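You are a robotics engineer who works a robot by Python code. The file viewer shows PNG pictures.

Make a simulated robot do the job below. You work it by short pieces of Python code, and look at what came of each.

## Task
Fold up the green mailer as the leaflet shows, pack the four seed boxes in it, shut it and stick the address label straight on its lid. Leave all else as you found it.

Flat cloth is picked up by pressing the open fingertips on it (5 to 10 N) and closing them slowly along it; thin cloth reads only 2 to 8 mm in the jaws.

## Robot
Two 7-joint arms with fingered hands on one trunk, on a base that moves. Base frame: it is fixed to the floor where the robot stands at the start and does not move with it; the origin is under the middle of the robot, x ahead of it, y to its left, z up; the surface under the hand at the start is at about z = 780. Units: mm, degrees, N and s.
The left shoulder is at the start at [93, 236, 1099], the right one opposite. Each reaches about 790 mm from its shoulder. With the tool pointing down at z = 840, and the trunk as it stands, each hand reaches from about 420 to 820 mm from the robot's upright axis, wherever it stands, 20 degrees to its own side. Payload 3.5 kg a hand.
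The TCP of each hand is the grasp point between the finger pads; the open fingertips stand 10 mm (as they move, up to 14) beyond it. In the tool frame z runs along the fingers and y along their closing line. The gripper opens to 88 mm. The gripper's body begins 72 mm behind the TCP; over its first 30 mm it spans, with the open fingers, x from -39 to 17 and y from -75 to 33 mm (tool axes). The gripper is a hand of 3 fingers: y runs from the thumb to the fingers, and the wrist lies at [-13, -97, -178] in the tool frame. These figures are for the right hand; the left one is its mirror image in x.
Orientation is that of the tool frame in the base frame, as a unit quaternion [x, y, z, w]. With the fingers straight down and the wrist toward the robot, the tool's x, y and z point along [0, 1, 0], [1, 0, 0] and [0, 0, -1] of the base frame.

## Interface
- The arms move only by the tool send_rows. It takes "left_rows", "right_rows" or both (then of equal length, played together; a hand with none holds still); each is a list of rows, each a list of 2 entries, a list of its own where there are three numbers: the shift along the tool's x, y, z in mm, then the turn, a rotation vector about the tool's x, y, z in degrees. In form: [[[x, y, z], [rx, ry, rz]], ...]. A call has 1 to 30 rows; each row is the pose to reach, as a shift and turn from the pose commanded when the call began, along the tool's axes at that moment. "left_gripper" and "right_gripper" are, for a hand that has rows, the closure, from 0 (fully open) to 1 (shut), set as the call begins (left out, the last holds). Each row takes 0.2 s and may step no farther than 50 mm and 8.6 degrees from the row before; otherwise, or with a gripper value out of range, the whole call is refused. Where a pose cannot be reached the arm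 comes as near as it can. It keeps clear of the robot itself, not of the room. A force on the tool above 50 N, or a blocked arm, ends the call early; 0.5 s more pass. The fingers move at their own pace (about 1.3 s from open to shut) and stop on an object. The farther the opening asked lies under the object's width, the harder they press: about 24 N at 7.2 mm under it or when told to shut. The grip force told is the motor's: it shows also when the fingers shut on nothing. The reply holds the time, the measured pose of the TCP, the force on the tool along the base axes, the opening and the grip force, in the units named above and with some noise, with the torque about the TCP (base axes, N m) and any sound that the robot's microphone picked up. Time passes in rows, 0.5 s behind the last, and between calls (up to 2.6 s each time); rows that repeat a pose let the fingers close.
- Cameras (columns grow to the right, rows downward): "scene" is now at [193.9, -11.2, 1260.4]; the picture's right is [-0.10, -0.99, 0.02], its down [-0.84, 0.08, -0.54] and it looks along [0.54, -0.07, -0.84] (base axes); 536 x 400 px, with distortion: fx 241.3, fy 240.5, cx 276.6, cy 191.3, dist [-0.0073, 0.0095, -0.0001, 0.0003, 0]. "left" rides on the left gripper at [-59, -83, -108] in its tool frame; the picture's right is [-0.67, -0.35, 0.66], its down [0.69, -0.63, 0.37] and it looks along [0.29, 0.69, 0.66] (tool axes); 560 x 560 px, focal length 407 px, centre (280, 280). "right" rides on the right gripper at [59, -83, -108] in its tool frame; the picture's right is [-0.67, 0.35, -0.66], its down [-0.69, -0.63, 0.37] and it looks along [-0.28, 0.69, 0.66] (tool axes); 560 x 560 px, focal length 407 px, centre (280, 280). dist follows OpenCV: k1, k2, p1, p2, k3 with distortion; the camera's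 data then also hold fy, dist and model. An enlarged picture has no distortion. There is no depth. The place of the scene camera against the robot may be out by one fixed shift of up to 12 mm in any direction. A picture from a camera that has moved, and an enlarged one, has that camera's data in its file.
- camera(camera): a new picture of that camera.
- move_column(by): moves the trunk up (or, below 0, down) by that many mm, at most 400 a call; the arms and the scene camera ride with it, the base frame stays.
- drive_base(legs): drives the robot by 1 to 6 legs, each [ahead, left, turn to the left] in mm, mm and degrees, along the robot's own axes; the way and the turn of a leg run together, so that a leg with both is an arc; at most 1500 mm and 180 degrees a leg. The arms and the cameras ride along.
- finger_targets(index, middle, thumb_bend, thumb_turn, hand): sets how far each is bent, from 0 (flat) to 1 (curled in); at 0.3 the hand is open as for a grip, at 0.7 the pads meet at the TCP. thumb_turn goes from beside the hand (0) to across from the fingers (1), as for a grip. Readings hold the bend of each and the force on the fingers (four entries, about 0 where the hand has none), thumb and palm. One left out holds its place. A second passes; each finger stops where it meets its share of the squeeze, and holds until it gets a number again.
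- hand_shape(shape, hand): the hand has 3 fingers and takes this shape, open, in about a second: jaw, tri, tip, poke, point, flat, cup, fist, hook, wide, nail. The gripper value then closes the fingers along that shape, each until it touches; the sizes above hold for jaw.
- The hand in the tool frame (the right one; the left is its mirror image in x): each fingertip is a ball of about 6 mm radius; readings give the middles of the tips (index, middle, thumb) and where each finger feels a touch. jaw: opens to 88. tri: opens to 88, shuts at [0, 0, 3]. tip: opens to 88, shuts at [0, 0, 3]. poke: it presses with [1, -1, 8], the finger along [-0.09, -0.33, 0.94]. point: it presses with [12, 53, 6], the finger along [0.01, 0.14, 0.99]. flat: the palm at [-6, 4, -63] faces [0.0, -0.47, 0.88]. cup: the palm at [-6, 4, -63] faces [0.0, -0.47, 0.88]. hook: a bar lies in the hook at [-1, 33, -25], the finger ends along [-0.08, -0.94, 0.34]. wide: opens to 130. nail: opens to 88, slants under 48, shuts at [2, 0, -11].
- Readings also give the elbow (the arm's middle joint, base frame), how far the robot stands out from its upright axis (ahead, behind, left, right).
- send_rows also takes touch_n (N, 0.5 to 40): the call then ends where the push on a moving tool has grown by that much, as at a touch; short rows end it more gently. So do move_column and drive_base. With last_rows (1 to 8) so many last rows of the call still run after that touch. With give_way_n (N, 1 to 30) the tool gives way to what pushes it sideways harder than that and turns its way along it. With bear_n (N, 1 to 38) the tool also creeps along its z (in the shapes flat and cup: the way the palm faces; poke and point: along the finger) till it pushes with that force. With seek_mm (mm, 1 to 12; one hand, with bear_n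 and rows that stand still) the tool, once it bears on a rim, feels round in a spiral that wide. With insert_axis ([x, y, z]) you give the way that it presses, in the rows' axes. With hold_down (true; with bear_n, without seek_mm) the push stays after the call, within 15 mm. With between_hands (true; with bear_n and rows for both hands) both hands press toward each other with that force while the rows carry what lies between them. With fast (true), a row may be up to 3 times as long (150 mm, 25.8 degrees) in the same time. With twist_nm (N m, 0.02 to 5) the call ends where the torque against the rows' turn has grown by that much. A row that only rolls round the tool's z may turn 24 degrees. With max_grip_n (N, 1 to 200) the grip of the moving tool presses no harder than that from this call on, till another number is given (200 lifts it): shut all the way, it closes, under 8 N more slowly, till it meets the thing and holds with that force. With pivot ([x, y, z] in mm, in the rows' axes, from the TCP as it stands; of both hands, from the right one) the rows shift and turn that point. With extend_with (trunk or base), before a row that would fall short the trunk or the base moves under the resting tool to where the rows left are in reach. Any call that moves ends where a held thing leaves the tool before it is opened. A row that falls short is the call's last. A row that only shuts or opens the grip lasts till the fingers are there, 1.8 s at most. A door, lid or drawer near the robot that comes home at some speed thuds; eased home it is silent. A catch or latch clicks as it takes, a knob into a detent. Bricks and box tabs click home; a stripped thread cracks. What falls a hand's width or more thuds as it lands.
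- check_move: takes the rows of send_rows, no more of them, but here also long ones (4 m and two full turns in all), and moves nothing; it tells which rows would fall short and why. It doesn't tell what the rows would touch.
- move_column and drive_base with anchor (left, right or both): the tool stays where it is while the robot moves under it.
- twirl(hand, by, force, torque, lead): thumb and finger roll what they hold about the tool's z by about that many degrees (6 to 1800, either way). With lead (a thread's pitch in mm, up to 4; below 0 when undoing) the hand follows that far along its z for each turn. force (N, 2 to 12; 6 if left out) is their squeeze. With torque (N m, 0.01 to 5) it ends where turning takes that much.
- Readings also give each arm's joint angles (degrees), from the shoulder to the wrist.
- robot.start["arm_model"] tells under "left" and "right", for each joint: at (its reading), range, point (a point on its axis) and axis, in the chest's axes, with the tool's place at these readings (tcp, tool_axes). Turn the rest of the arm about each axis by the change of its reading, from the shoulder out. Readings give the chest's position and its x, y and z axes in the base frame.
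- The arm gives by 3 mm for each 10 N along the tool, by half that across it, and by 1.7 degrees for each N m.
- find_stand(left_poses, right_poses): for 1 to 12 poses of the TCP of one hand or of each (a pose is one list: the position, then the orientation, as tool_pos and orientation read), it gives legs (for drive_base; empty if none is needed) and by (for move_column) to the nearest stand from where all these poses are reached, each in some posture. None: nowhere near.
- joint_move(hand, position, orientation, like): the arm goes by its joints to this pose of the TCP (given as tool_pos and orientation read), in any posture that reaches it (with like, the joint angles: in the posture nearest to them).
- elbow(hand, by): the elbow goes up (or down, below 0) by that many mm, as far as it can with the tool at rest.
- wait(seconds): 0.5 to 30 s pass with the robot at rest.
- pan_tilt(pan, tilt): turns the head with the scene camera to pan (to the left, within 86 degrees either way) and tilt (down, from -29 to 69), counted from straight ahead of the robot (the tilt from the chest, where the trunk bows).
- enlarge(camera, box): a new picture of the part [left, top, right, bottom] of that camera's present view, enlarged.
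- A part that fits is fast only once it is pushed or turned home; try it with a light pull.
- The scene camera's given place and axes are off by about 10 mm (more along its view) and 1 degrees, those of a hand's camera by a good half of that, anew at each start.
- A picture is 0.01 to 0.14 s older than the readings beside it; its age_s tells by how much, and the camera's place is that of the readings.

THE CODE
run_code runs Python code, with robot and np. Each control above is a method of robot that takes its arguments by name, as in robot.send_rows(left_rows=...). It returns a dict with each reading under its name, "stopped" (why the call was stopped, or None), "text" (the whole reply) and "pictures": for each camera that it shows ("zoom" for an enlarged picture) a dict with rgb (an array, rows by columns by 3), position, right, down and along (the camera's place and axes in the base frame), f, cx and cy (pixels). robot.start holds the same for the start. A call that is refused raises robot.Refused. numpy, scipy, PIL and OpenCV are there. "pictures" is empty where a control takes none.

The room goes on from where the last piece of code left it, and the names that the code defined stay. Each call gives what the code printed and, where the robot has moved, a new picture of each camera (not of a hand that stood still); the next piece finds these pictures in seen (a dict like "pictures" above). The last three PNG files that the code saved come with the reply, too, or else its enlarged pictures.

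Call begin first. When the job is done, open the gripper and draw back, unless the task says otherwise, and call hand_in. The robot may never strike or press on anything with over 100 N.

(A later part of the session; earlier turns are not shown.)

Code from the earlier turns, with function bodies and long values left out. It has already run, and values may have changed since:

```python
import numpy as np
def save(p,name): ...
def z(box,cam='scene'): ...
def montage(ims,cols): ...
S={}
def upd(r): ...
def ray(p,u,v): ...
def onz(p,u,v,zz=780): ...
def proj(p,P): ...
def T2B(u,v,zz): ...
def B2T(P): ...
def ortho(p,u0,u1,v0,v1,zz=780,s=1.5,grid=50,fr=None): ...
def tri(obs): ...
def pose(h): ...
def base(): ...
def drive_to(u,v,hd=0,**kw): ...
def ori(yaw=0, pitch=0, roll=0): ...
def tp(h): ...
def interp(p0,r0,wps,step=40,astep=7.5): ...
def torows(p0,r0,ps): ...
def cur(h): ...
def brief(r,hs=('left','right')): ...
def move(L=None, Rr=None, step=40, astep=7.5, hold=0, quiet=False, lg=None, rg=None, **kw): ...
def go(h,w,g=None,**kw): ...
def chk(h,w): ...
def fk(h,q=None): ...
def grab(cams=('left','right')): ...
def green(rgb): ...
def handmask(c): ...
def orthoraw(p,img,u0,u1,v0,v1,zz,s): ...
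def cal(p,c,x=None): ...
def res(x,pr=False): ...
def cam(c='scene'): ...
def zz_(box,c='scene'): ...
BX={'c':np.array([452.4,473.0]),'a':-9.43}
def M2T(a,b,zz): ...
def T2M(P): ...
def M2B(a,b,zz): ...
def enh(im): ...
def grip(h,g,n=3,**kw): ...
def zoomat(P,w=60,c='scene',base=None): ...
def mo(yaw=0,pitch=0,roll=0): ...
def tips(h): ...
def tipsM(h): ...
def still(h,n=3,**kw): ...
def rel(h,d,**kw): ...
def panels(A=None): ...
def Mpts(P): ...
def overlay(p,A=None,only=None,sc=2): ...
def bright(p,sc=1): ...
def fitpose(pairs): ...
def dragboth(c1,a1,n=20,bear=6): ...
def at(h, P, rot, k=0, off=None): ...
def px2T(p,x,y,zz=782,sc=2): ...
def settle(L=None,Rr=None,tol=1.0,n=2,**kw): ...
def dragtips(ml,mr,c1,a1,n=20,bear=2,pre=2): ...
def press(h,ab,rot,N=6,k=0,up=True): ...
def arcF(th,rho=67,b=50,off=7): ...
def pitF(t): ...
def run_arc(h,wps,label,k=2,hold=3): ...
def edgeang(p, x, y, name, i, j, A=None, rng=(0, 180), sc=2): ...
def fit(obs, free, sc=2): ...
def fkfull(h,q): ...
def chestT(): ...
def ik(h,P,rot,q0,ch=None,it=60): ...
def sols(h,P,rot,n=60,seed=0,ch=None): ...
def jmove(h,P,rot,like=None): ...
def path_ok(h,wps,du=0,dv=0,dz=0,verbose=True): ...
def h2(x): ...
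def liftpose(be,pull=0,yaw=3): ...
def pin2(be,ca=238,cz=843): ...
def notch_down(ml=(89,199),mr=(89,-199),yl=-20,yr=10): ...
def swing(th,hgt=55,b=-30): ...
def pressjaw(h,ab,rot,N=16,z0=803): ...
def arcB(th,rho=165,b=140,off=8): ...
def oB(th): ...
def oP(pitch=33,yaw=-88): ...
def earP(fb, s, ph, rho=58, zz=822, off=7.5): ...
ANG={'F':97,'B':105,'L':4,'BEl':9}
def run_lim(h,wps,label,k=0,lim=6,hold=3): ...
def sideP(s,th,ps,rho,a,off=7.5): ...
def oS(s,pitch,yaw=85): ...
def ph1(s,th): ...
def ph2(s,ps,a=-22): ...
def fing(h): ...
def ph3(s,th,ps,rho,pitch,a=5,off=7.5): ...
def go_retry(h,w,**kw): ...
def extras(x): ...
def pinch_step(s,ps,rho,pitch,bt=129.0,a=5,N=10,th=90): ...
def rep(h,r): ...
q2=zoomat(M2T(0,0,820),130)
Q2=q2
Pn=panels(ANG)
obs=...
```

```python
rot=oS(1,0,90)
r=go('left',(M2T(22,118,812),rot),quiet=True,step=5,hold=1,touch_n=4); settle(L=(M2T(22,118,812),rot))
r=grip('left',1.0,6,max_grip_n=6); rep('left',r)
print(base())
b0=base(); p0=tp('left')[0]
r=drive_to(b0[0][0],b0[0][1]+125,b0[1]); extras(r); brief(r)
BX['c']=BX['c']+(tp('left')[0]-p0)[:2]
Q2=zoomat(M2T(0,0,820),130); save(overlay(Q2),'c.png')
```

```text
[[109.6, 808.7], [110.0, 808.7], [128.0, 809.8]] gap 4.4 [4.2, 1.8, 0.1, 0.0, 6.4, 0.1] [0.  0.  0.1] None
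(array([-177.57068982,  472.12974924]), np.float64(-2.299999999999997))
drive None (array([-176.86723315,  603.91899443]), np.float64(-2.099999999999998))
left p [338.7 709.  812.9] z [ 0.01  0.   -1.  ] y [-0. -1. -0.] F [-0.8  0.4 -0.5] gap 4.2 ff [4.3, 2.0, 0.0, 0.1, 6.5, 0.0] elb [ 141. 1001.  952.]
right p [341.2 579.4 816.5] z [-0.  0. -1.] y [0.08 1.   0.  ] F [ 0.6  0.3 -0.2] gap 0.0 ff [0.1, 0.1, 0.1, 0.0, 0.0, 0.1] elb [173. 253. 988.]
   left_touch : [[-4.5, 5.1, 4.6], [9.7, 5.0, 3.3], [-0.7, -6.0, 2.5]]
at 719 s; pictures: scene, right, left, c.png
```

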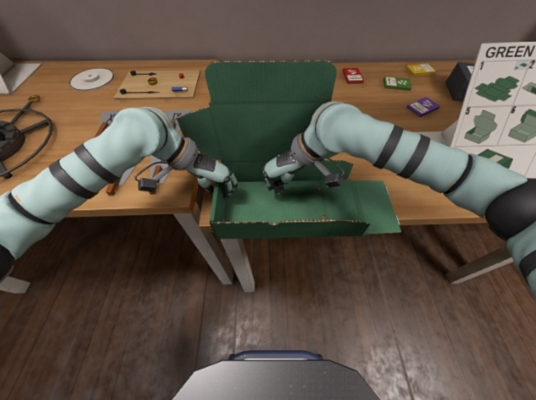

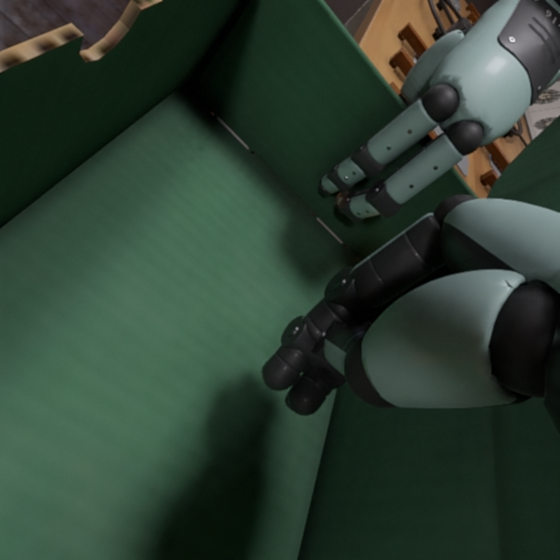

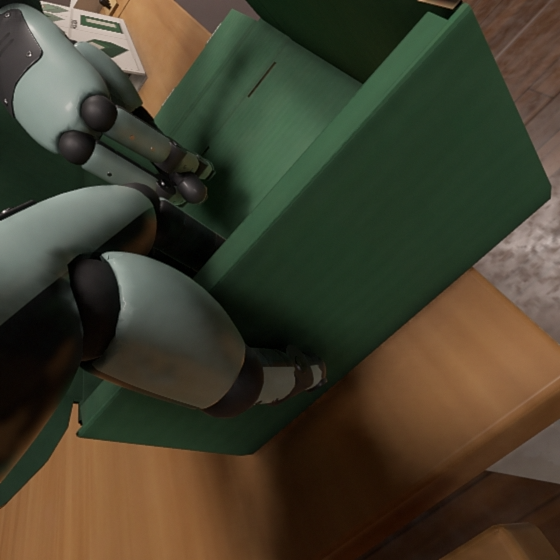

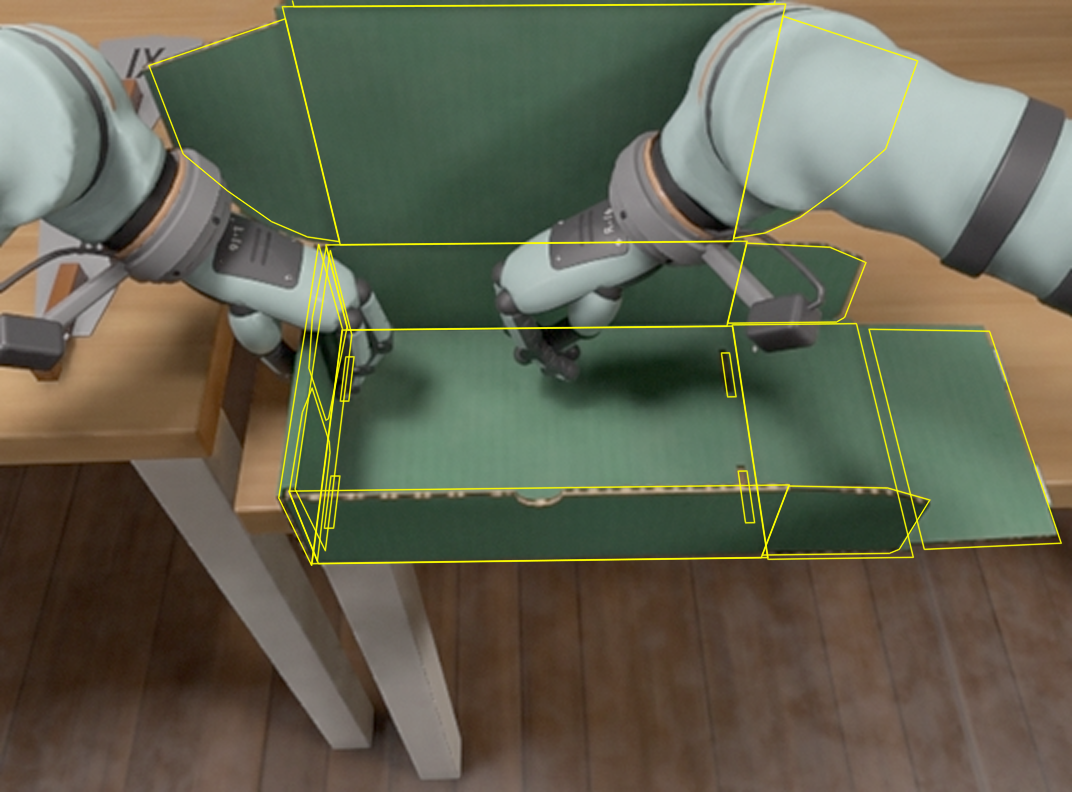

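```python
obs=[(Q2,'F',3,318,563),(Q2,'F',2,290,495),(Q2,'Ir',(1,2),1040,490),(Q2,'Ir',(2,3),950,326),(Q2,'L',2,281,8),(Q2,'Wl',5,148,66),(Q2,'F',(0,3),700,557),(Q2,'floor',(1,2),480,327),(Q2,'L',(0,3),450,243)]
fit(obs,['u','v','a','F','B','L'])
r=grip('left',0.65,4)
rr_=mo(75,0)
move(L=[(M2T(20,118,895),rot)],Rr=[(M2T(15,-15,900),rr_),(M2T(-10,-230,900),mo(85,9))],quiet=True,step=30)
rl=mo(-75,0)
go('left',[(M2T(10,0,895),rl)],g=1.0,quiet=True,hold=3,max_grip_n=24)
upd(robot.hand_shape(shape='point',hand='right'))
brief(S)
Q2=zoomat(M2T(0,-30,820),130); save(overlay(Q2),'c.png')
```

```text
{'u': np.float64(316.2), 'v': np.float64(590.4), 'a': np.float64(-0.5), 'F': np.float64(91.1), 'B': np.float64(88.3), 'L': np.float64(0.3)} res [ 0.3 -0.1 -0.8 -0.1 -1.5  0.8 -0.2 -0.4 -0.5  0.2 -0.5  0.2 -0.1]
left p [325.5 592.4 894.1] z [-0.01 -0.   -1.  ] y [ 0.25 -0.97  0.  ] F [ 0.4 -0.5 -0.8] gap 0.0 ff [0.0, 0.0, 0.1, 0.0, 0.0, 0.0] elb [195. 942. 996.]
right p [304.5 363.2 900.8] z [ 0.02  0.15 -0.99] y [0.1  0.98 0.16] F [-0.5  0.1  0.3] gap 0.0 ff [0.1, 0.0, 0.1, 0.1, 0.1, 0.0] elb [  52.   99. 1038.]
   left joints allow a turn about the tool's z of : [90.0, -140.0]
   right joints allow a turn about the tool's z of : [140.0, -40.0]
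   left_mean force : [-0.14, -0.29, -0.03]
   right_mean force : [0.04, 0.27, -0.01]
   right hand out of reach, approached as far as the arm can : row 2 (row 2: joint 3, 5 at its end (1 is at the shoulder); short by 22.0 mm and 2.0 degrees)
   stopped in row 10 (right hand) : the force on the tool changed by as much as was asked; the commanded pose now lies on the row's line, as far along as the tool got
   right_still pressing with : 16
   left_touch : [[-4.5, 5.1, 4.6], [9.7, 5.0, 3.3], [-0.7, -6.0, 2.5]]
   stopped in row 13 (left hand) : the force on the tool changed by as much as was asked; the commanded pose now lies on the row's line, as far along as the tool got
   stopped in row 15 (left hand) : the force on the tool changed by as much as was asked; the commanded pose now lies on the row's line, as far along as the tool got
   stopped in row 12 (left hand) : the force on the tool changed by as much as was asked; the commanded pose now lies on the row's line, as far along as the tool got
   stopped in row 12 (right hand) : the force on the tool changed by as much as was asked; the commanded pose now lies on the row's line, as far along as the tool got
   right_touch : [[1.9, -8.4, 3.3], [-8.5, 33.4, -67.3], None]
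   stopped in row 6 (left hand) : the held thing left the tool; the commanded pose is now the measured one
   stopped in row 7 (right hand) : the force on the tool changed by as much as was asked; the commanded pose now lies on the row's line, as far along as the tool got
   stopped in row 6 (right hand) : the force on the tool changed by as much as was asked; the commanded pose now lies on the row's line, as far along as the tool got
   stopped in row 9 (right hand) : the force on the tool changed by as much as was asked; the commanded pose now lies on the row's line, as far along as the tool got
   stopped in row 8 (right hand) : the force on the tool changed by as much as was asked; the commanded pose now lies on the row's line, as far along as the tool got
   left hand out of reach, approached as far as the arm can : row 4 (row 4: the arm is stretched; short by 31.0 mm and 2.0 degrees)
   cut short : leg 1
   stopped in row 10 (left hand) : the force on the tool changed by as much as was asked; the commanded pose now lies on the row's line, as far along as the tool got
   stopped in row 8 (left hand) : the force on the tool changed by as much as was asked; the commanded pose now lies on the row's line, as far along as the tool got
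   left_still pressing with : 20
   stopped in row 1 (right hand) : the held thing left the tool; the commanded pose is now the measured one
   stopped in row 3 (left hand) : the held thing left the tool; the commanded pose is now the measured one
   stopped in row 2 (left hand) : the held thing left the tool; the commanded pose is now the measured one
   heard : click, click
at 728 s; pictures: scene, right, left, c.png
```

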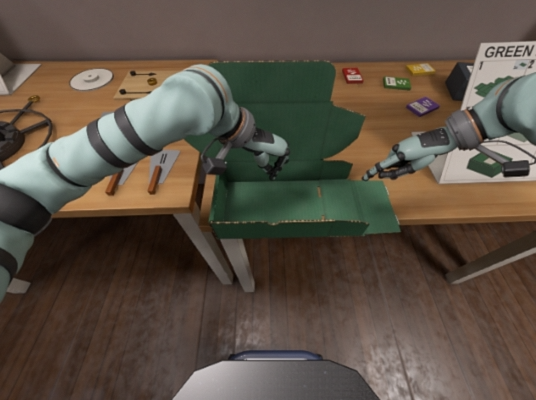

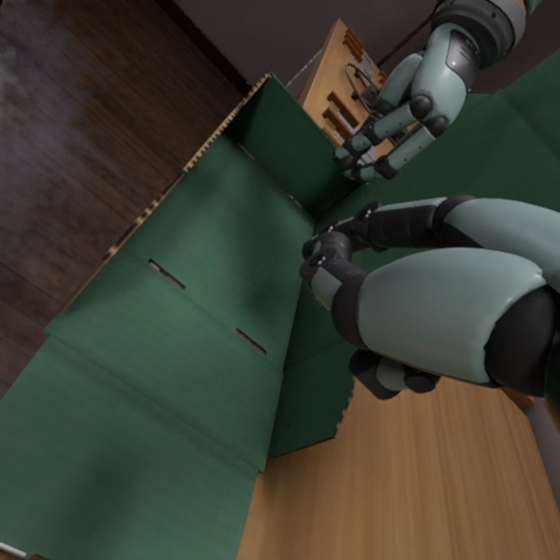

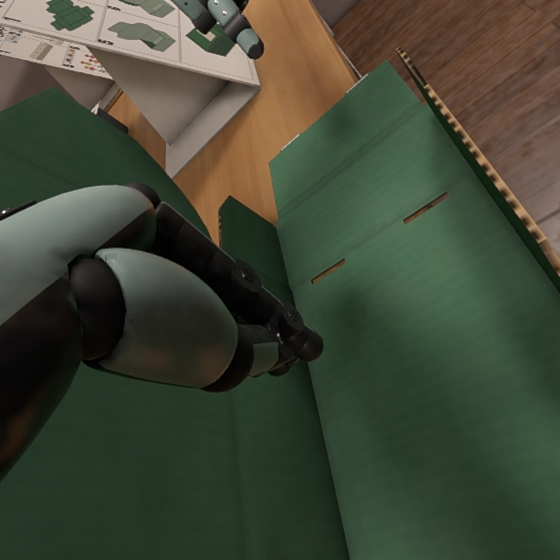

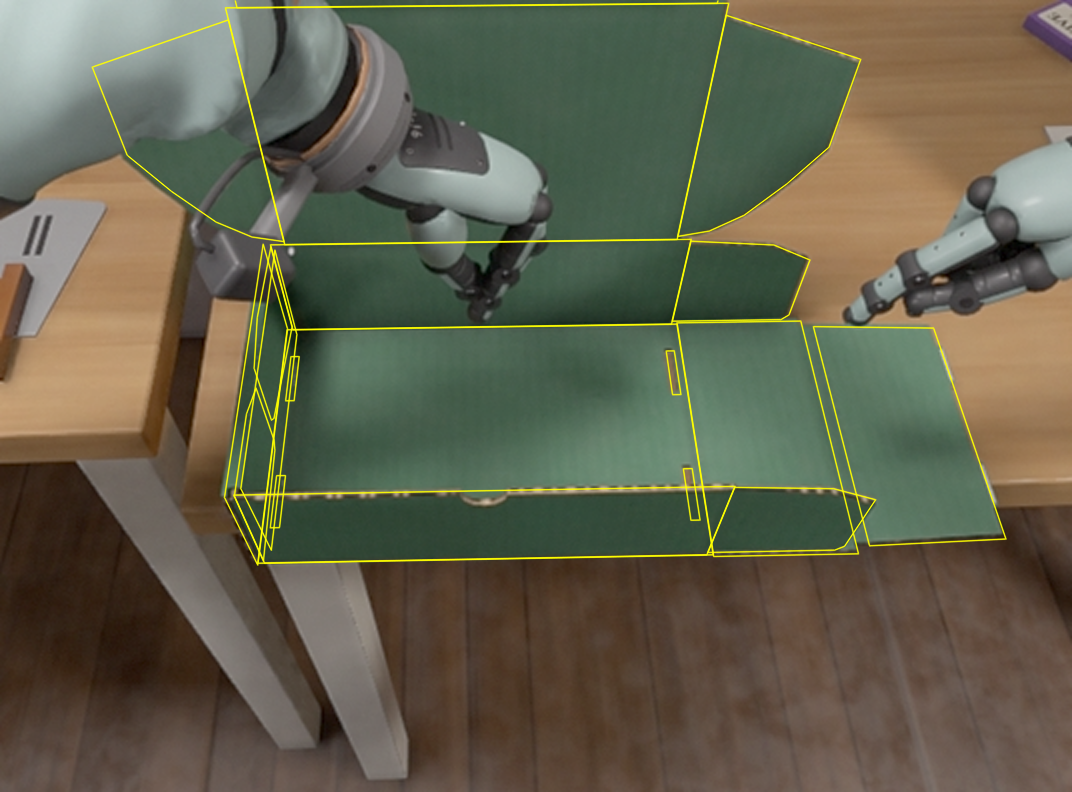

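```python
for k in [k for k in S if k.startswith(('stopped in','heard','cut short')) or 'out of reach' in k or 'still pressing' in k]: del S[k]
pressjaw('left',(5,-5),rl,18)
rR=oS(-1,9,85)
arc=lambda fb,phs,rho,zz,rot:[at('right',earP(fb,-1,p,rho,zz),rot,0) for p in phs]
path_ok('right',arc(1,[-8,45,90,127],58,798,rR))
r=go('right',[at('right',M2T(20,-215,880),rR,0),at('right',M2T(95,-215,870),rR,0),at('right',M2T(95,-200,800),rR,0)]+arc(1,[-8],58,798,rR),quiet=True,step=25,hold=1); extras(r)
settle(Rr=arc(1,[-8],58,798,rR)[0]); print(tipsM('right')[0],S['right_joint angles'])
Q2=zoomat(M2T(0,-60,820),130); save(overlay(Q2),'c.png')
```

```text
press left [  5.3  -7.  789.5] [0.81, -2.66, 15.09]
True [ 64.  48. -43.  59. 136. -87. -52.] margin 28.0 elb [133. 189. 975.]
True [ 56.  56. -42.  79. 133. -79. -46.] margin 31.0 elb [ 95. 151. 970.]
True [ 55.  56. -44.  88. 127. -73. -41.] margin 37.0 elb [ 91. 149. 966.]
True [ 58.  52. -46.  87. 123. -71. -37.] margin 41.0 elb [108. 169. 962.]
[  94.8 -175.4  798. ] [63.5, 49.0, -42.9, 60.1, 136.5, -86.6, -51.9]
at 742 s; pictures: scene, right, left, c.png
```

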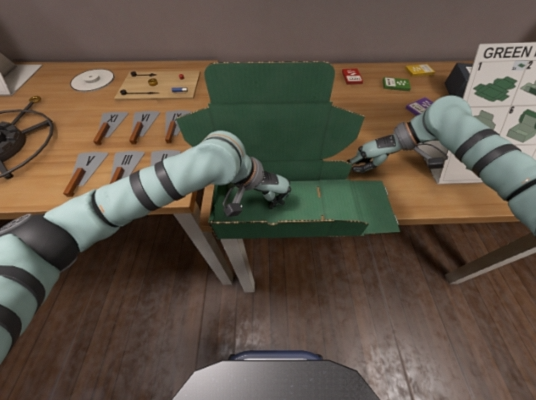

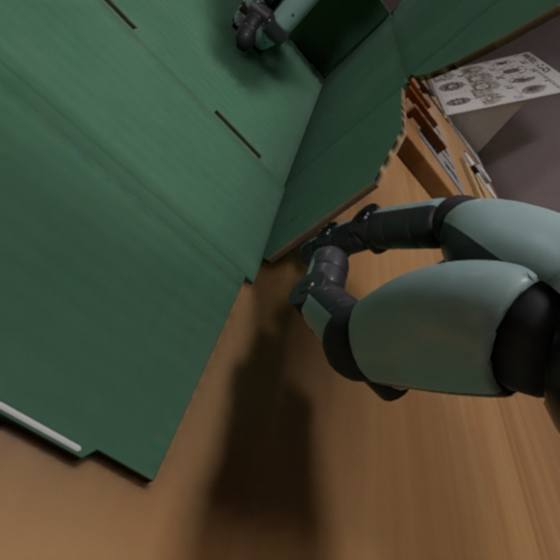

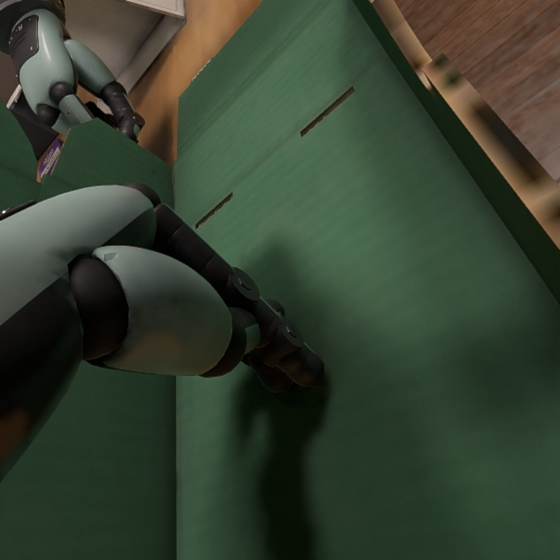

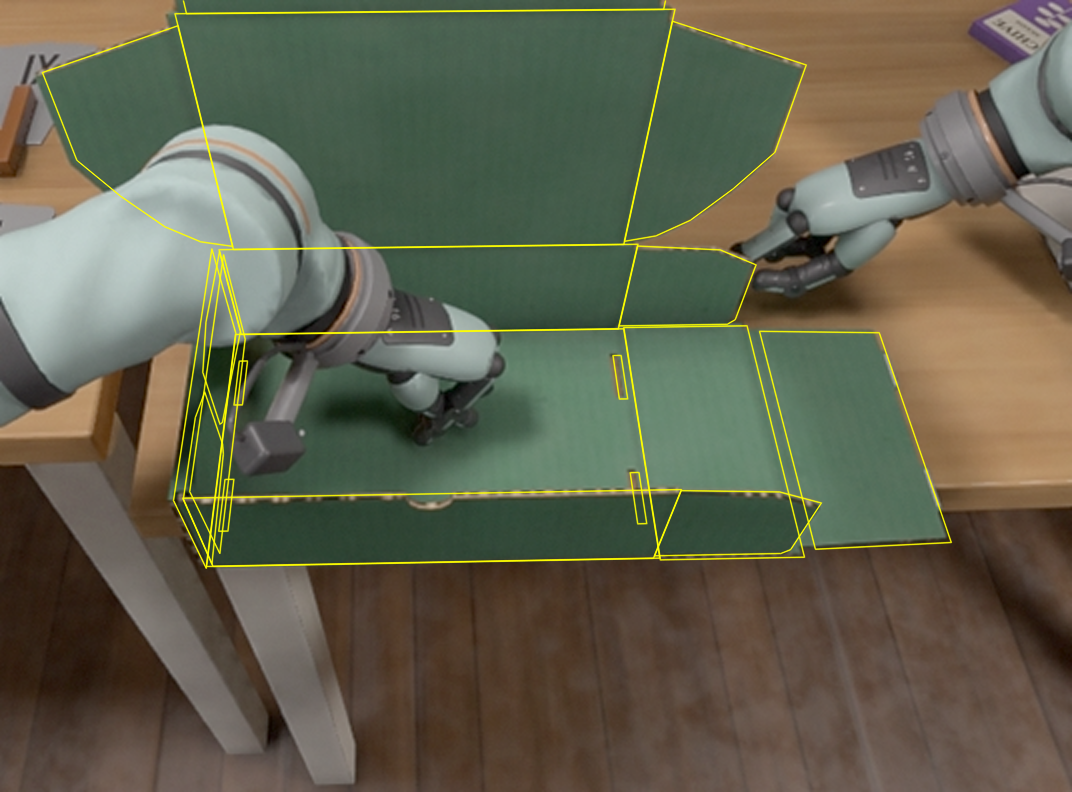

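```python
r=run_lim('right',arc(1,[0,10,20,30],58,796,rR),30,lim=6)
if not r['stopped']: r=run_lim('right',arc(1,[40,50,60],58,796,rR),60,lim=6)
Q2=zoomat(M2T(0,-60,820),130); ANG['BEr']=60; save(overlay(Q2),'c.png')
```

```text
30 [  54.2 -170.7  794.2] [ 0.97 -0.11 -0.15] [0.9, 0.0, 0.0, 0.0, 0.1, 0.0] [[15.7, 58.4, -3.0], None, None]
60 [  29.6 -152.2  796.9] [ 0.32 -1.05  0.24] [1.0, 0.1, 0.1, 0.0, 0.0, 0.0] [[15.6, 57.5, 4.4], None, None]
at 747 s; pictures: scene, right, c.png
```

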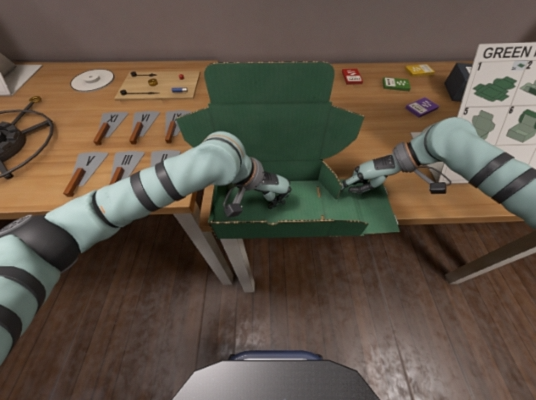

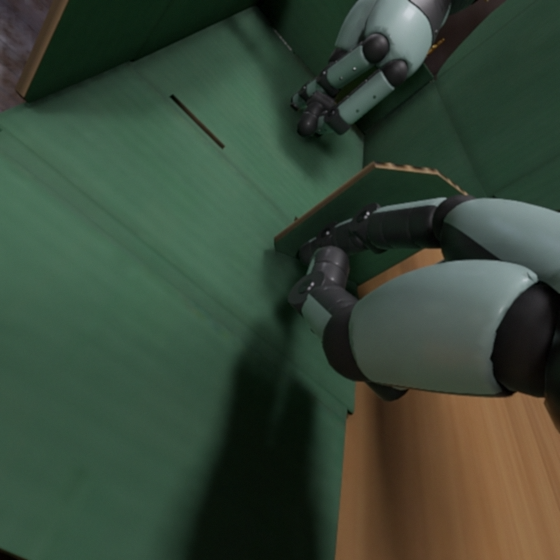

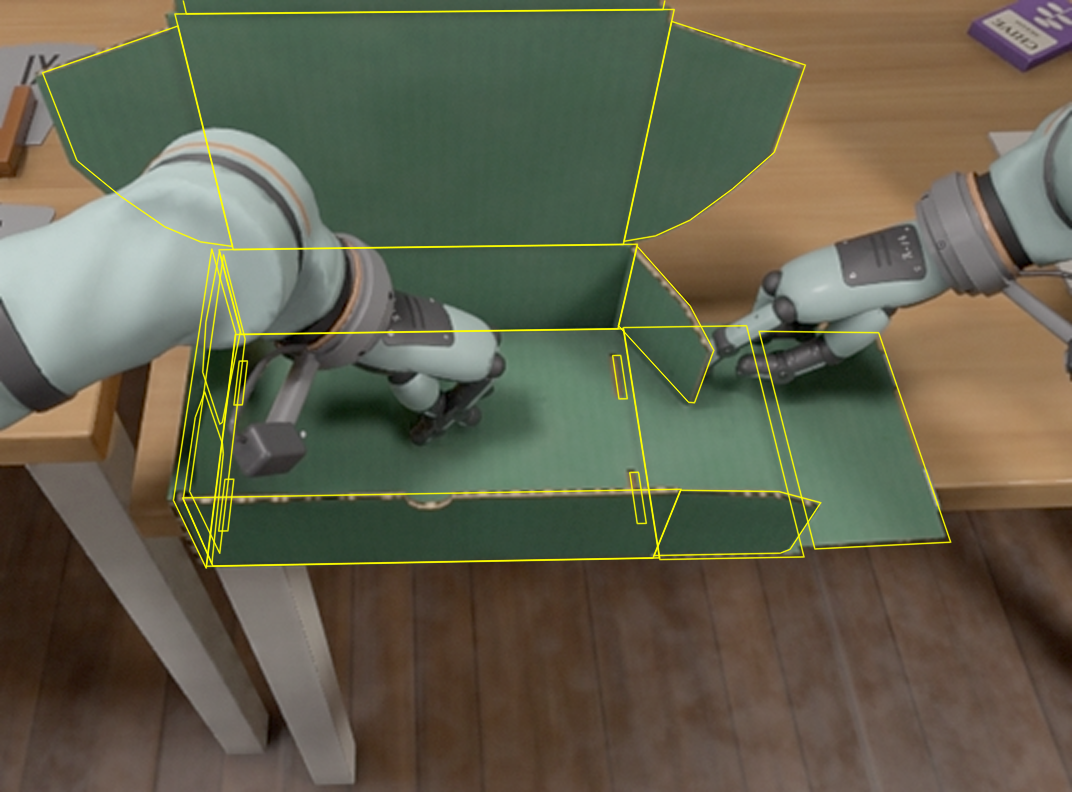

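```python
r=run_lim('right',arc(1,[70,80,90,100],58,796,rR),100,lim=6)
if not r['stopped']: r=run_lim('right',arc(1,[108,116,122,126],58,796,rR),126,lim=6)
Qa=zoomat(M2T(0,-60,820),130); ANG['BEr']=126; a_=overlay(Qa)
r=run_lim('right',arc(1,[115,100,85,72],58,796,rR),72,lim=6)
Q2=zoomat(M2T(0,-60,820),130); ANG['BEr']=88; save(a_,'a.png'); save(overlay(Q2),'c.png')
```

```text
100 [  20.2 -114.5  796.1] [ 0.2  -0.83 -0.26] [0.9, 0.0, 0.0, 0.0, 0.0, 0.0] [[8.8, 59.0, 4.2], None, None]
126 [ 28.6 -93.6 796.1] [-0.52 -0.84 -0.27] [1.0, 0.0, 0.1, 0.1, 0.0, 0.0] [[8.6, 58.1, 3.9], None, None]
72 [  22.4 -140.2  795.5] [ 0.15 -0.06 -0.31] [0.0, 0.0, 0.1, 0.1, 0.0, 0.1] None
at 754 s; pictures: scene, right, a.png, c.png
```

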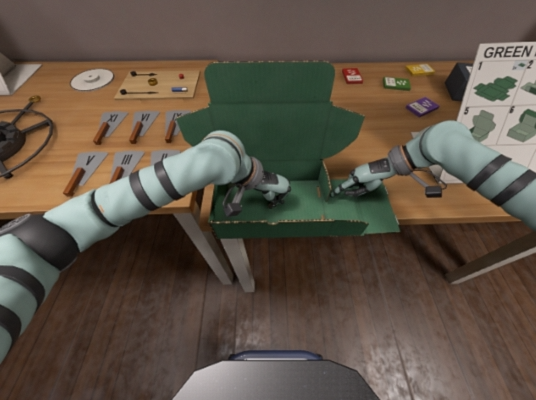

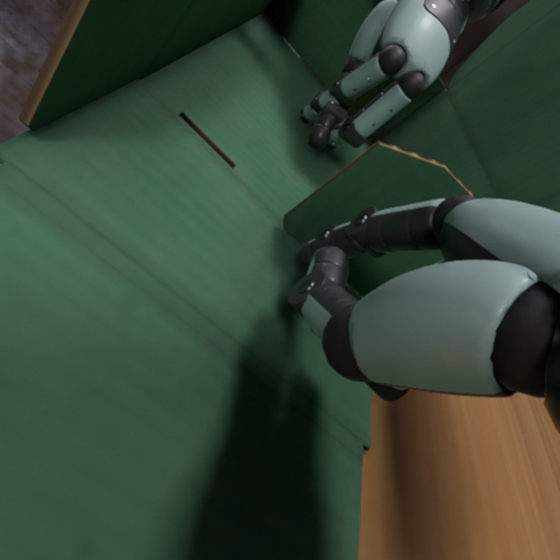

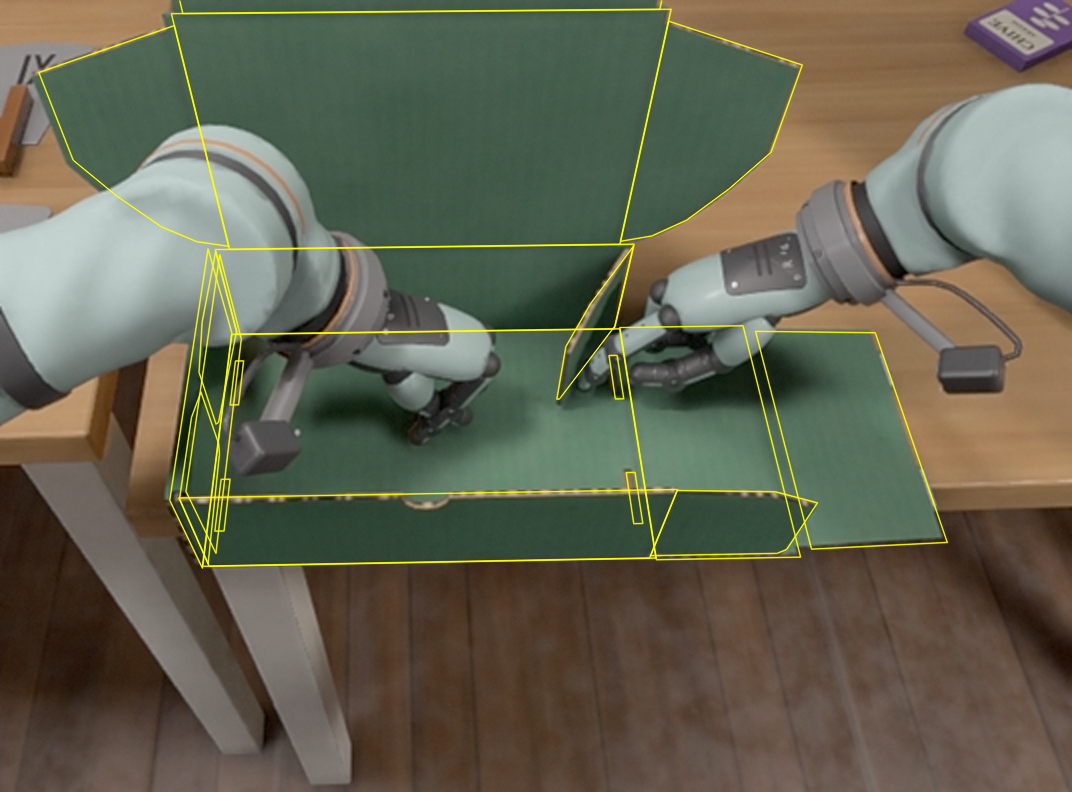

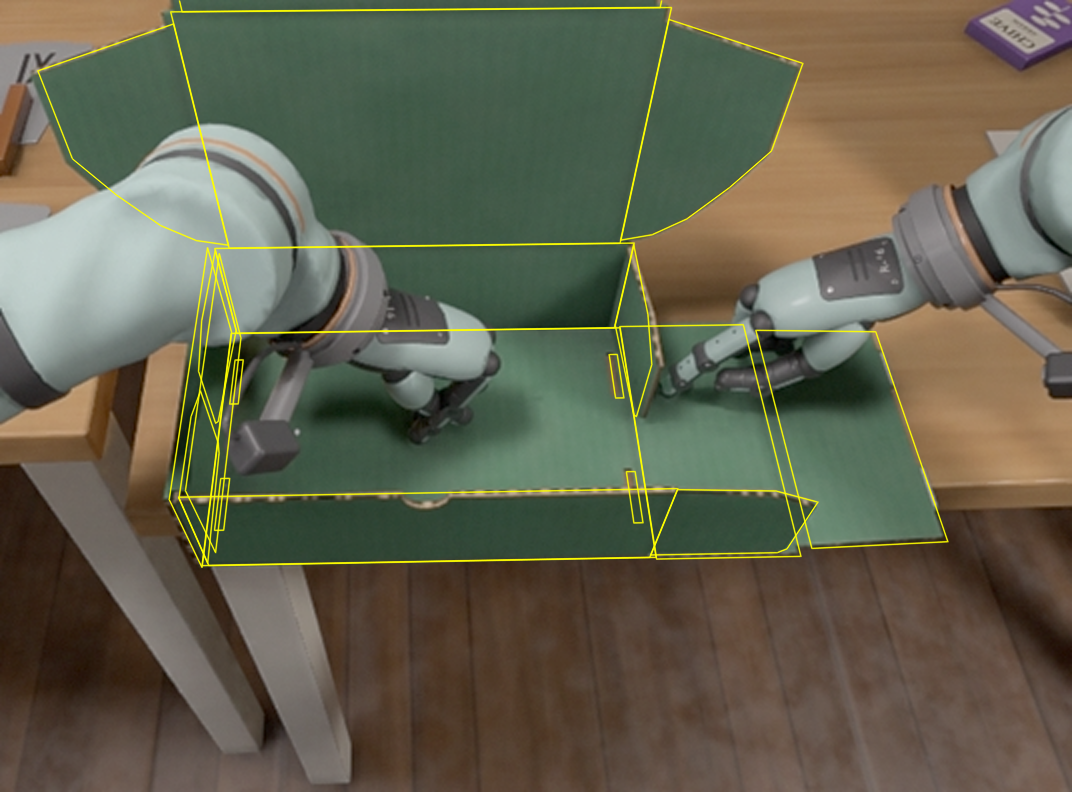

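```python
r=run_lim('right',arc(1,[82,90,94],58,796,rR),94,lim=6,hold=2)
rF=oS(-1,9,66)
r=go('right',arc(1,[72],58,796,rR)+[at('right',M2T(15,-215,805),rR,0),at('right',M2T(-100,-215,805),rF,0),at('right',M2T(-100,-195,797),rF,0)]+arc(-1,[-9],58,796,rF),quiet=True,step=22,hold=1); extras(r)
settle(Rr=arc(-1,[-9],58,796,rF)[0]); print(tipsM('right')[0],S['right_joint angles'])
path_ok('right',arc(-1,[-8,45,90,127],58,796,rF))
Q2=zoomat(M2T(0,-60,820),130); save(overlay(Q2),'c.png')
```

```text
94 [  19.6 -122.1  796.9] [-0.19 -0.45 -0.06] [0.2, 0.0, 0.0, 0.0, 0.1, 0.0] None
[ -93.8 -174.7  795.4] [26.1, 82.9, -35.5, 125.2, 105.7, -39.1, -24.7]
True [ 27.  82. -36. 124. 105. -40. -24.] margin 20.0 elb [ -38.   67. 1026.]
True [ 36.  74. -39. 115. 108. -47. -23.] margin 29.0 elb [ -1.  84. 998.]
True [ 44.  67. -44. 112. 101. -50. -14.] margin 32.0 elb [ 33. 105. 981.]
True [ 46.  64. -47. 115.  92. -50.  -4.] margin 29.0 elb [ 48. 118. 971.]
at 759 s; pictures: scene, right, c.png
```

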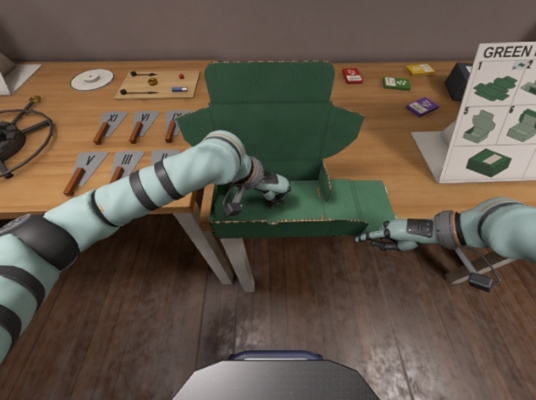

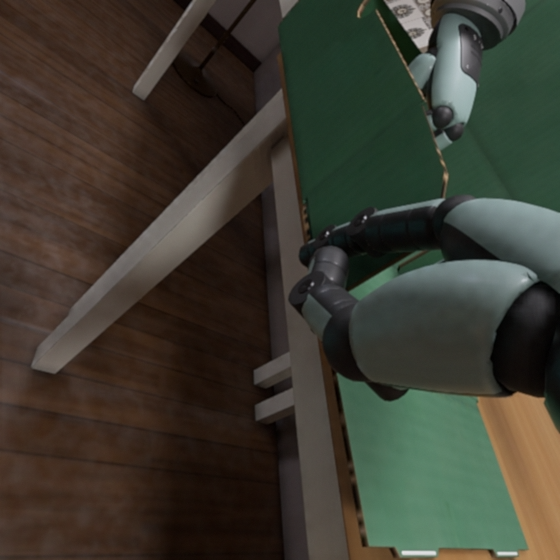

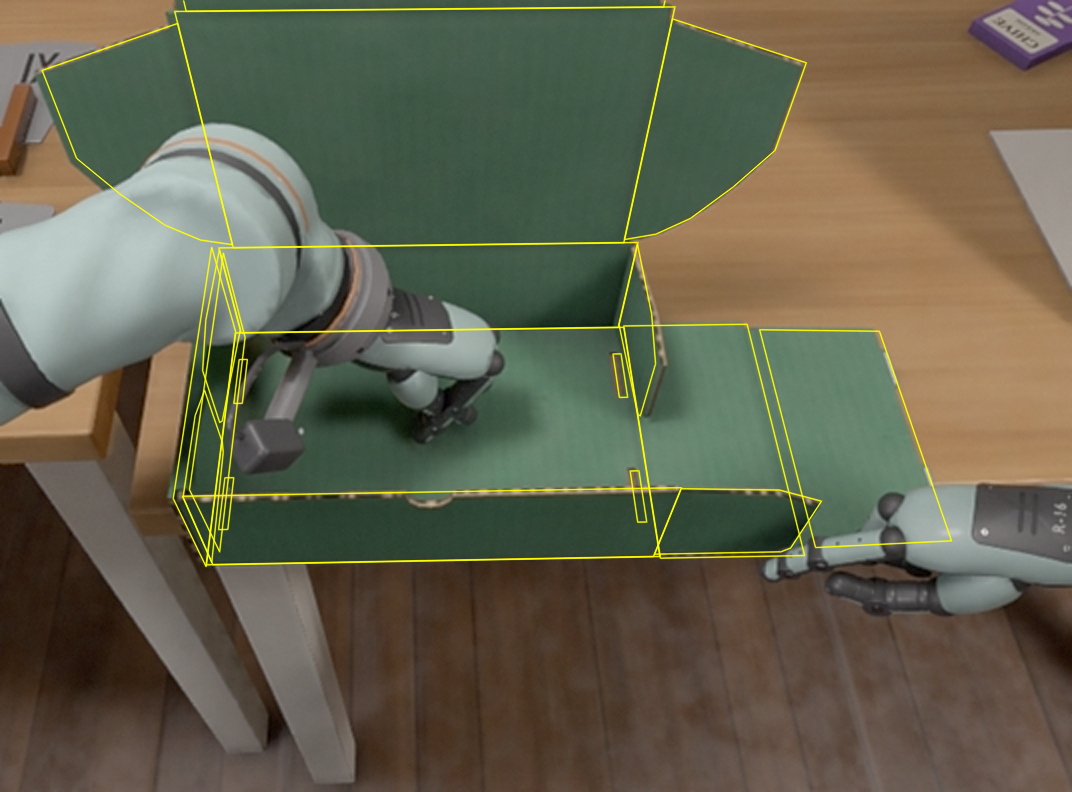

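```python
r=run_lim('right',arc(-1,[0,10,20,30],58,795,rF),30,lim=6)
if not r['stopped']: r=run_lim('right',arc(-1,[40,50,60],58,795,rF),60,lim=6)
Q2=zoomat(M2T(0,-60,820),130); ANG['FEr']=60; ANG['BEr']=83; save(overlay(Q2),'c.png')
```

```text
30 [ -54.5 -172.9  793.7] [-1.22 -0.58  0.22] [1.1, 0.0, 0.0, 0.1, 0.1, 0.0] [[7.6, 58.1, 4.0], None, None]
60 [ -31.3 -151.2  795.9] [-0.37 -1.01 -0.22] [0.9, 0.0, 0.1, 0.0, 0.0, 0.1] [[8.6, 58.9, 3.2], None, None]
at 763 s; pictures: scene, right, c.png
```

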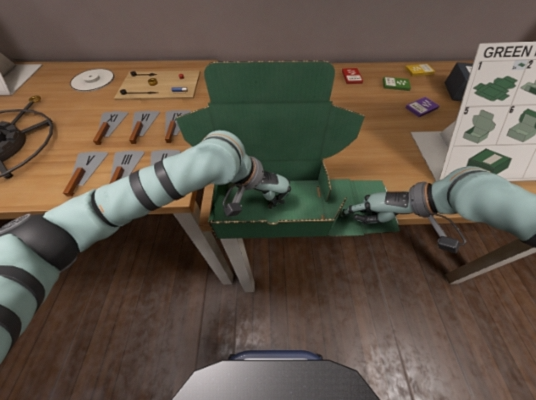

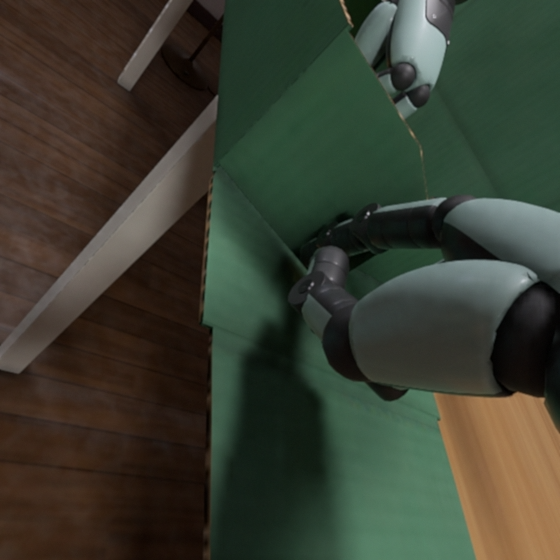

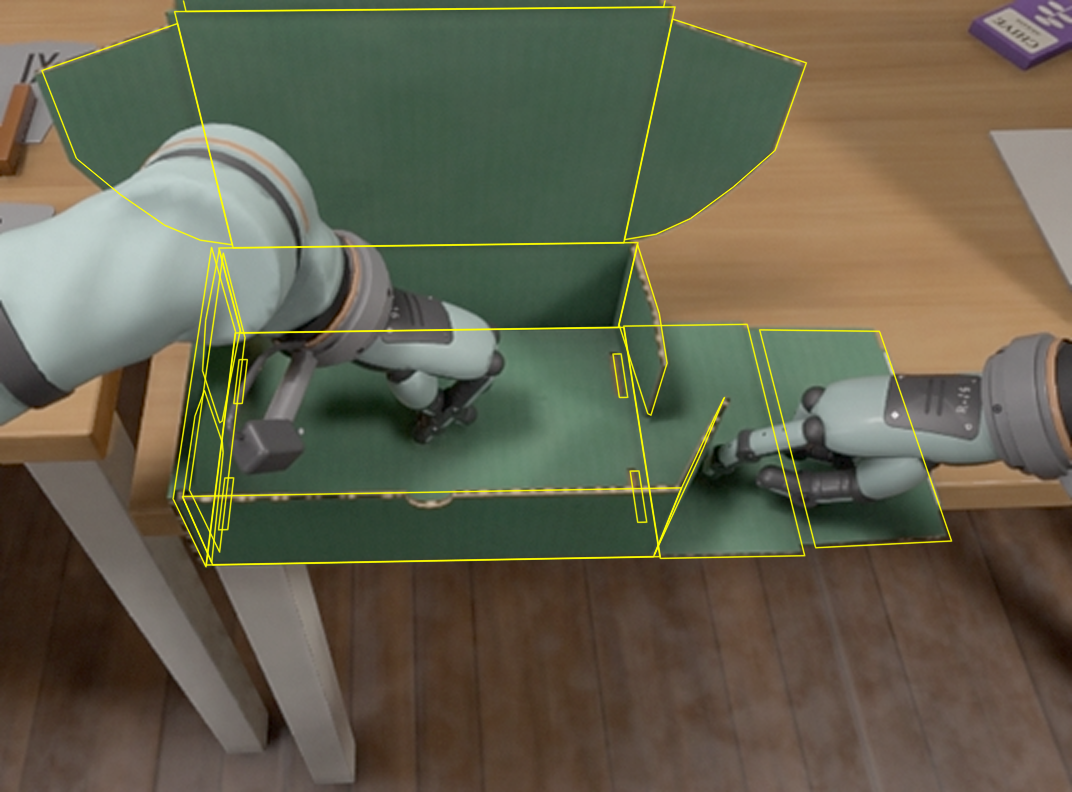

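```python
r=run_lim('right',arc(-1,[70,80,90,100],58,795,rF),100,lim=6)
if not r['stopped']: r=run_lim('right',arc(-1,[108,116,124,130],58,795,rF),130,lim=5)
r=run_lim('right',arc(-1,[115,100,85,70],58,796,rF),70,lim=6,hold=1)
Qa=zoomat(M2T(0,-60,820),130); ANG['FEr']=88; save(overlay(Qa),'a.png')
r=go('right',arc(1,[72],58,796,rR),quiet=True,step=15)
r=run_lim('right',arc(1,[85,100,110,120,127,132],58,796,rR),132,lim=5)
r=run_lim('right',arc(1,[115,100,85,68],58,796,rR),68,lim=6,hold=1)
Q2=zoomat(M2T(0,-60,820),130); ANG['BEr']=88; save(overlay(Q2),'c.png')
```

```text
100 [ -21.  -116.2  796.1] [ 0.58 -0.61 -0.45] [0.8, 0.0, 0.0, 0.0, 0.0, 0.0] [[14.9, 56.8, 4.5], None, None]
130 [-26.8 -86.8 794.7] [ 0.46 -0.34 -0.34] [0.7, 0.1, 0.1, 0.1, 0.0, 0.0] [[14.9, 56.8, 4.6], None, None]
70 [ -23.7 -145.8  795.3] [ 0.46 -0.34 -0.34] [0.0, 0.0, 0.0, 0.1, 0.1, 0.1] None
132 [ 29.8 -84.3 794.9] [-0.76 -0.92  0.05] [0.8, 0.1, 0.0, 0.0, 0.0, 0.1] [[9.0, 58.5, 3.7], None, None]
68 [  26.7 -145.1  796. ] [-0.76 -0.92  0.05] [0.0, 0.1, 0.0, 0.0, 0.0, 0.1] None
at 778 s; pictures: scene, right, a.png, c.png
```

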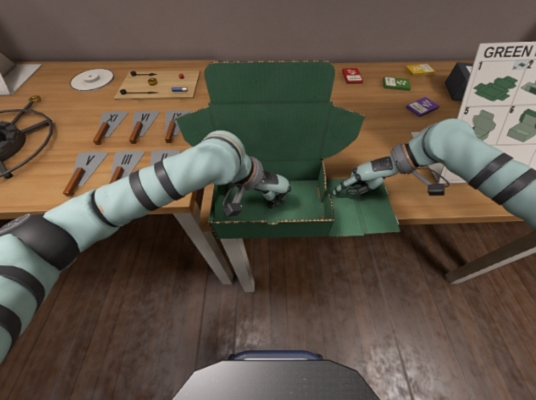

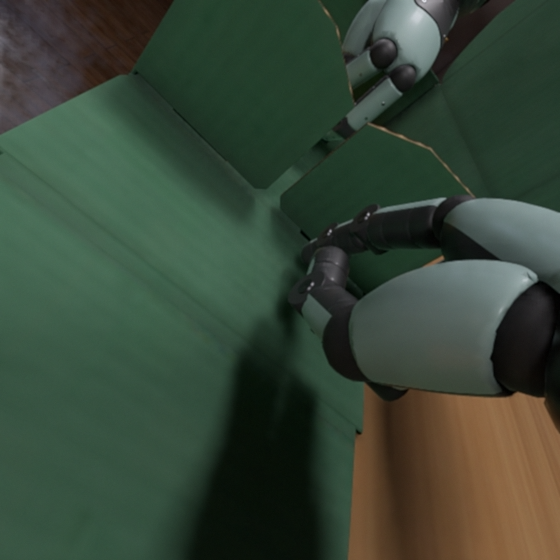

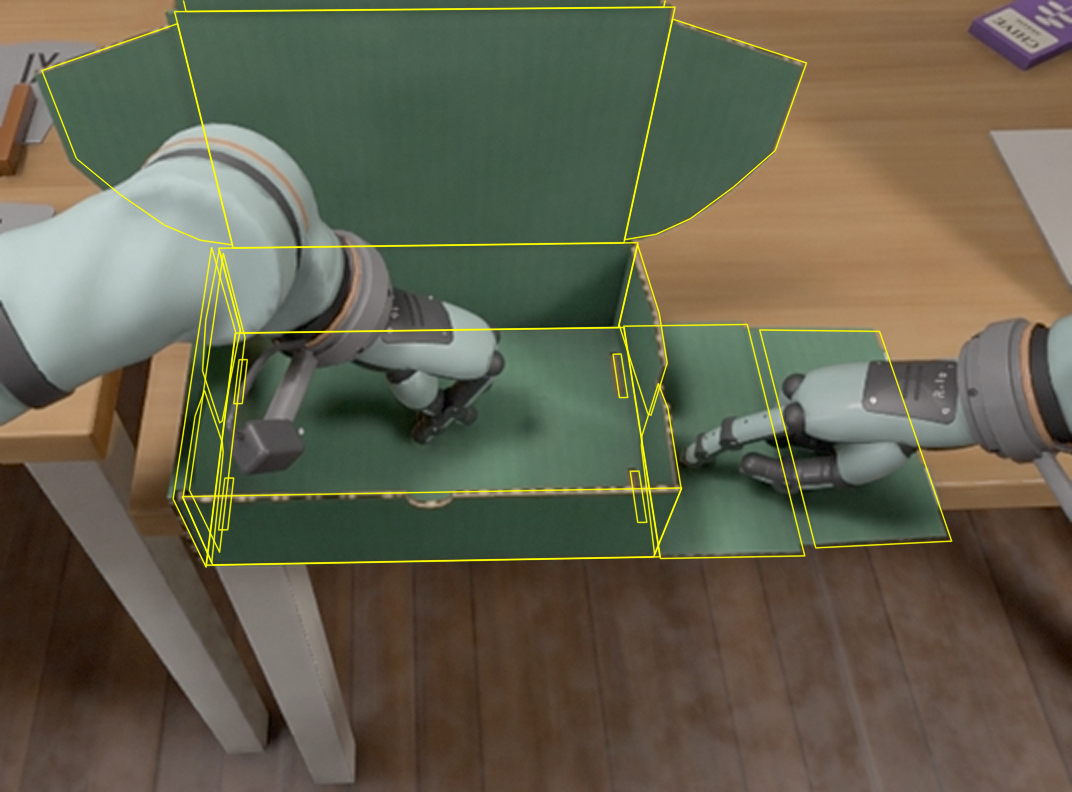

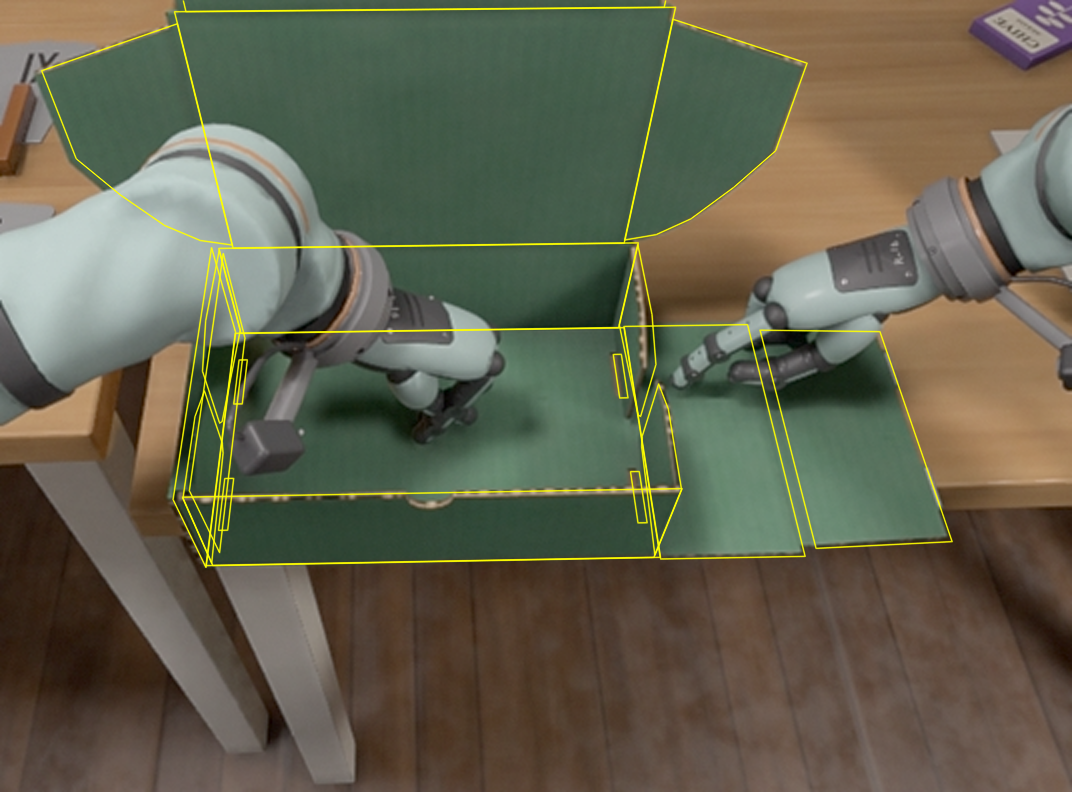

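```python
ANG.update(BEr=92,FEr=89)
r=go('right',[at('right',M2T(20,-200,850),rR,0),(M2T(-60,-290,860),oS(-1,27))],quiet=True,step=25); extras(r)
upd(robot.hand_shape(shape='nail',hand='right')); grip('right',0.5,5)
rel('left',(0,0,13),quiet=True)
pressjaw('left',(8,32),rl,18)
w0=ph1(-1,0); dM=lambda a,b,z: M2T(a,b,z)-M2T(0,0,0)
print(S['right_fingertips'], T2M(w0[0]))
path_ok('right',[(w0[0]+dM(0,-30,-4),w0[1])]+[ph1(-1,t) for t in (0,30,60,89)]+[ph2(-1,p) for p in(30,70,112)])
r=go('right',[(w0[0]+dM(-5,-32,40),w0[1]),(w0[0]+dM(-5,-32,-4),w0[1])],quiet=True,step=15,touch_n=4); extras(r)
settle(Rr=(w0[0]+dM(-5,-32,-4),w0[1])); print(tipsM('right'))
Q2=zoomat(M2T(0,-100,820),130); save(overlay(Q2),'c.png')
```

```text
press left [ 10.4  31.8 785.8] [0.65, -0.66, 15.1]
[[0.8, 28.2, -11.3], [-7.0, -3.5, -39.8], [0.1, -27.7, -12.0]] [ -58.27448549 -241.49459791  775.38345855]
True [ 25.  64. -23.  90. 151. -79. -66.] margin 13.0 elb [-26. 100. 941.]
True [ 26.  62. -24.  95. 147. -75. -63.] margin 17.0 elb [-20. 104. 936.]
True [ 35.  70. -25. 104. 146. -71. -49.] margin 18.0 elb [  3.  92. 983.]
True [ 53.  68. -34. 107. 138. -70. -32.] margin 26.0 elb [  60.  111. 1010.]
True [ 68.  61. -45. 110. 125. -68. -14.] margin 34.0 elb [ 114.  148. 1029.]
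True [ 73.  57. -50. 108. 120. -69.  -8.] margin 36.0 elb [ 136.  170. 1034.]
True [ 78.  50. -59. 105. 112. -72.  -0.] margin 39.0 elb [ 162.  206. 1033.]
True [ 78.  45. -64. 101. 107. -73.   2.] margin 43.0 elb [ 171.  227. 1020.]
[[ -64.1 -253.7  792.8]
 [ -60.  -295.4  803.7]
 [ -67.7 -303.6  767.9]]
at 796 s; pictures: scene, right, left, c.png
```

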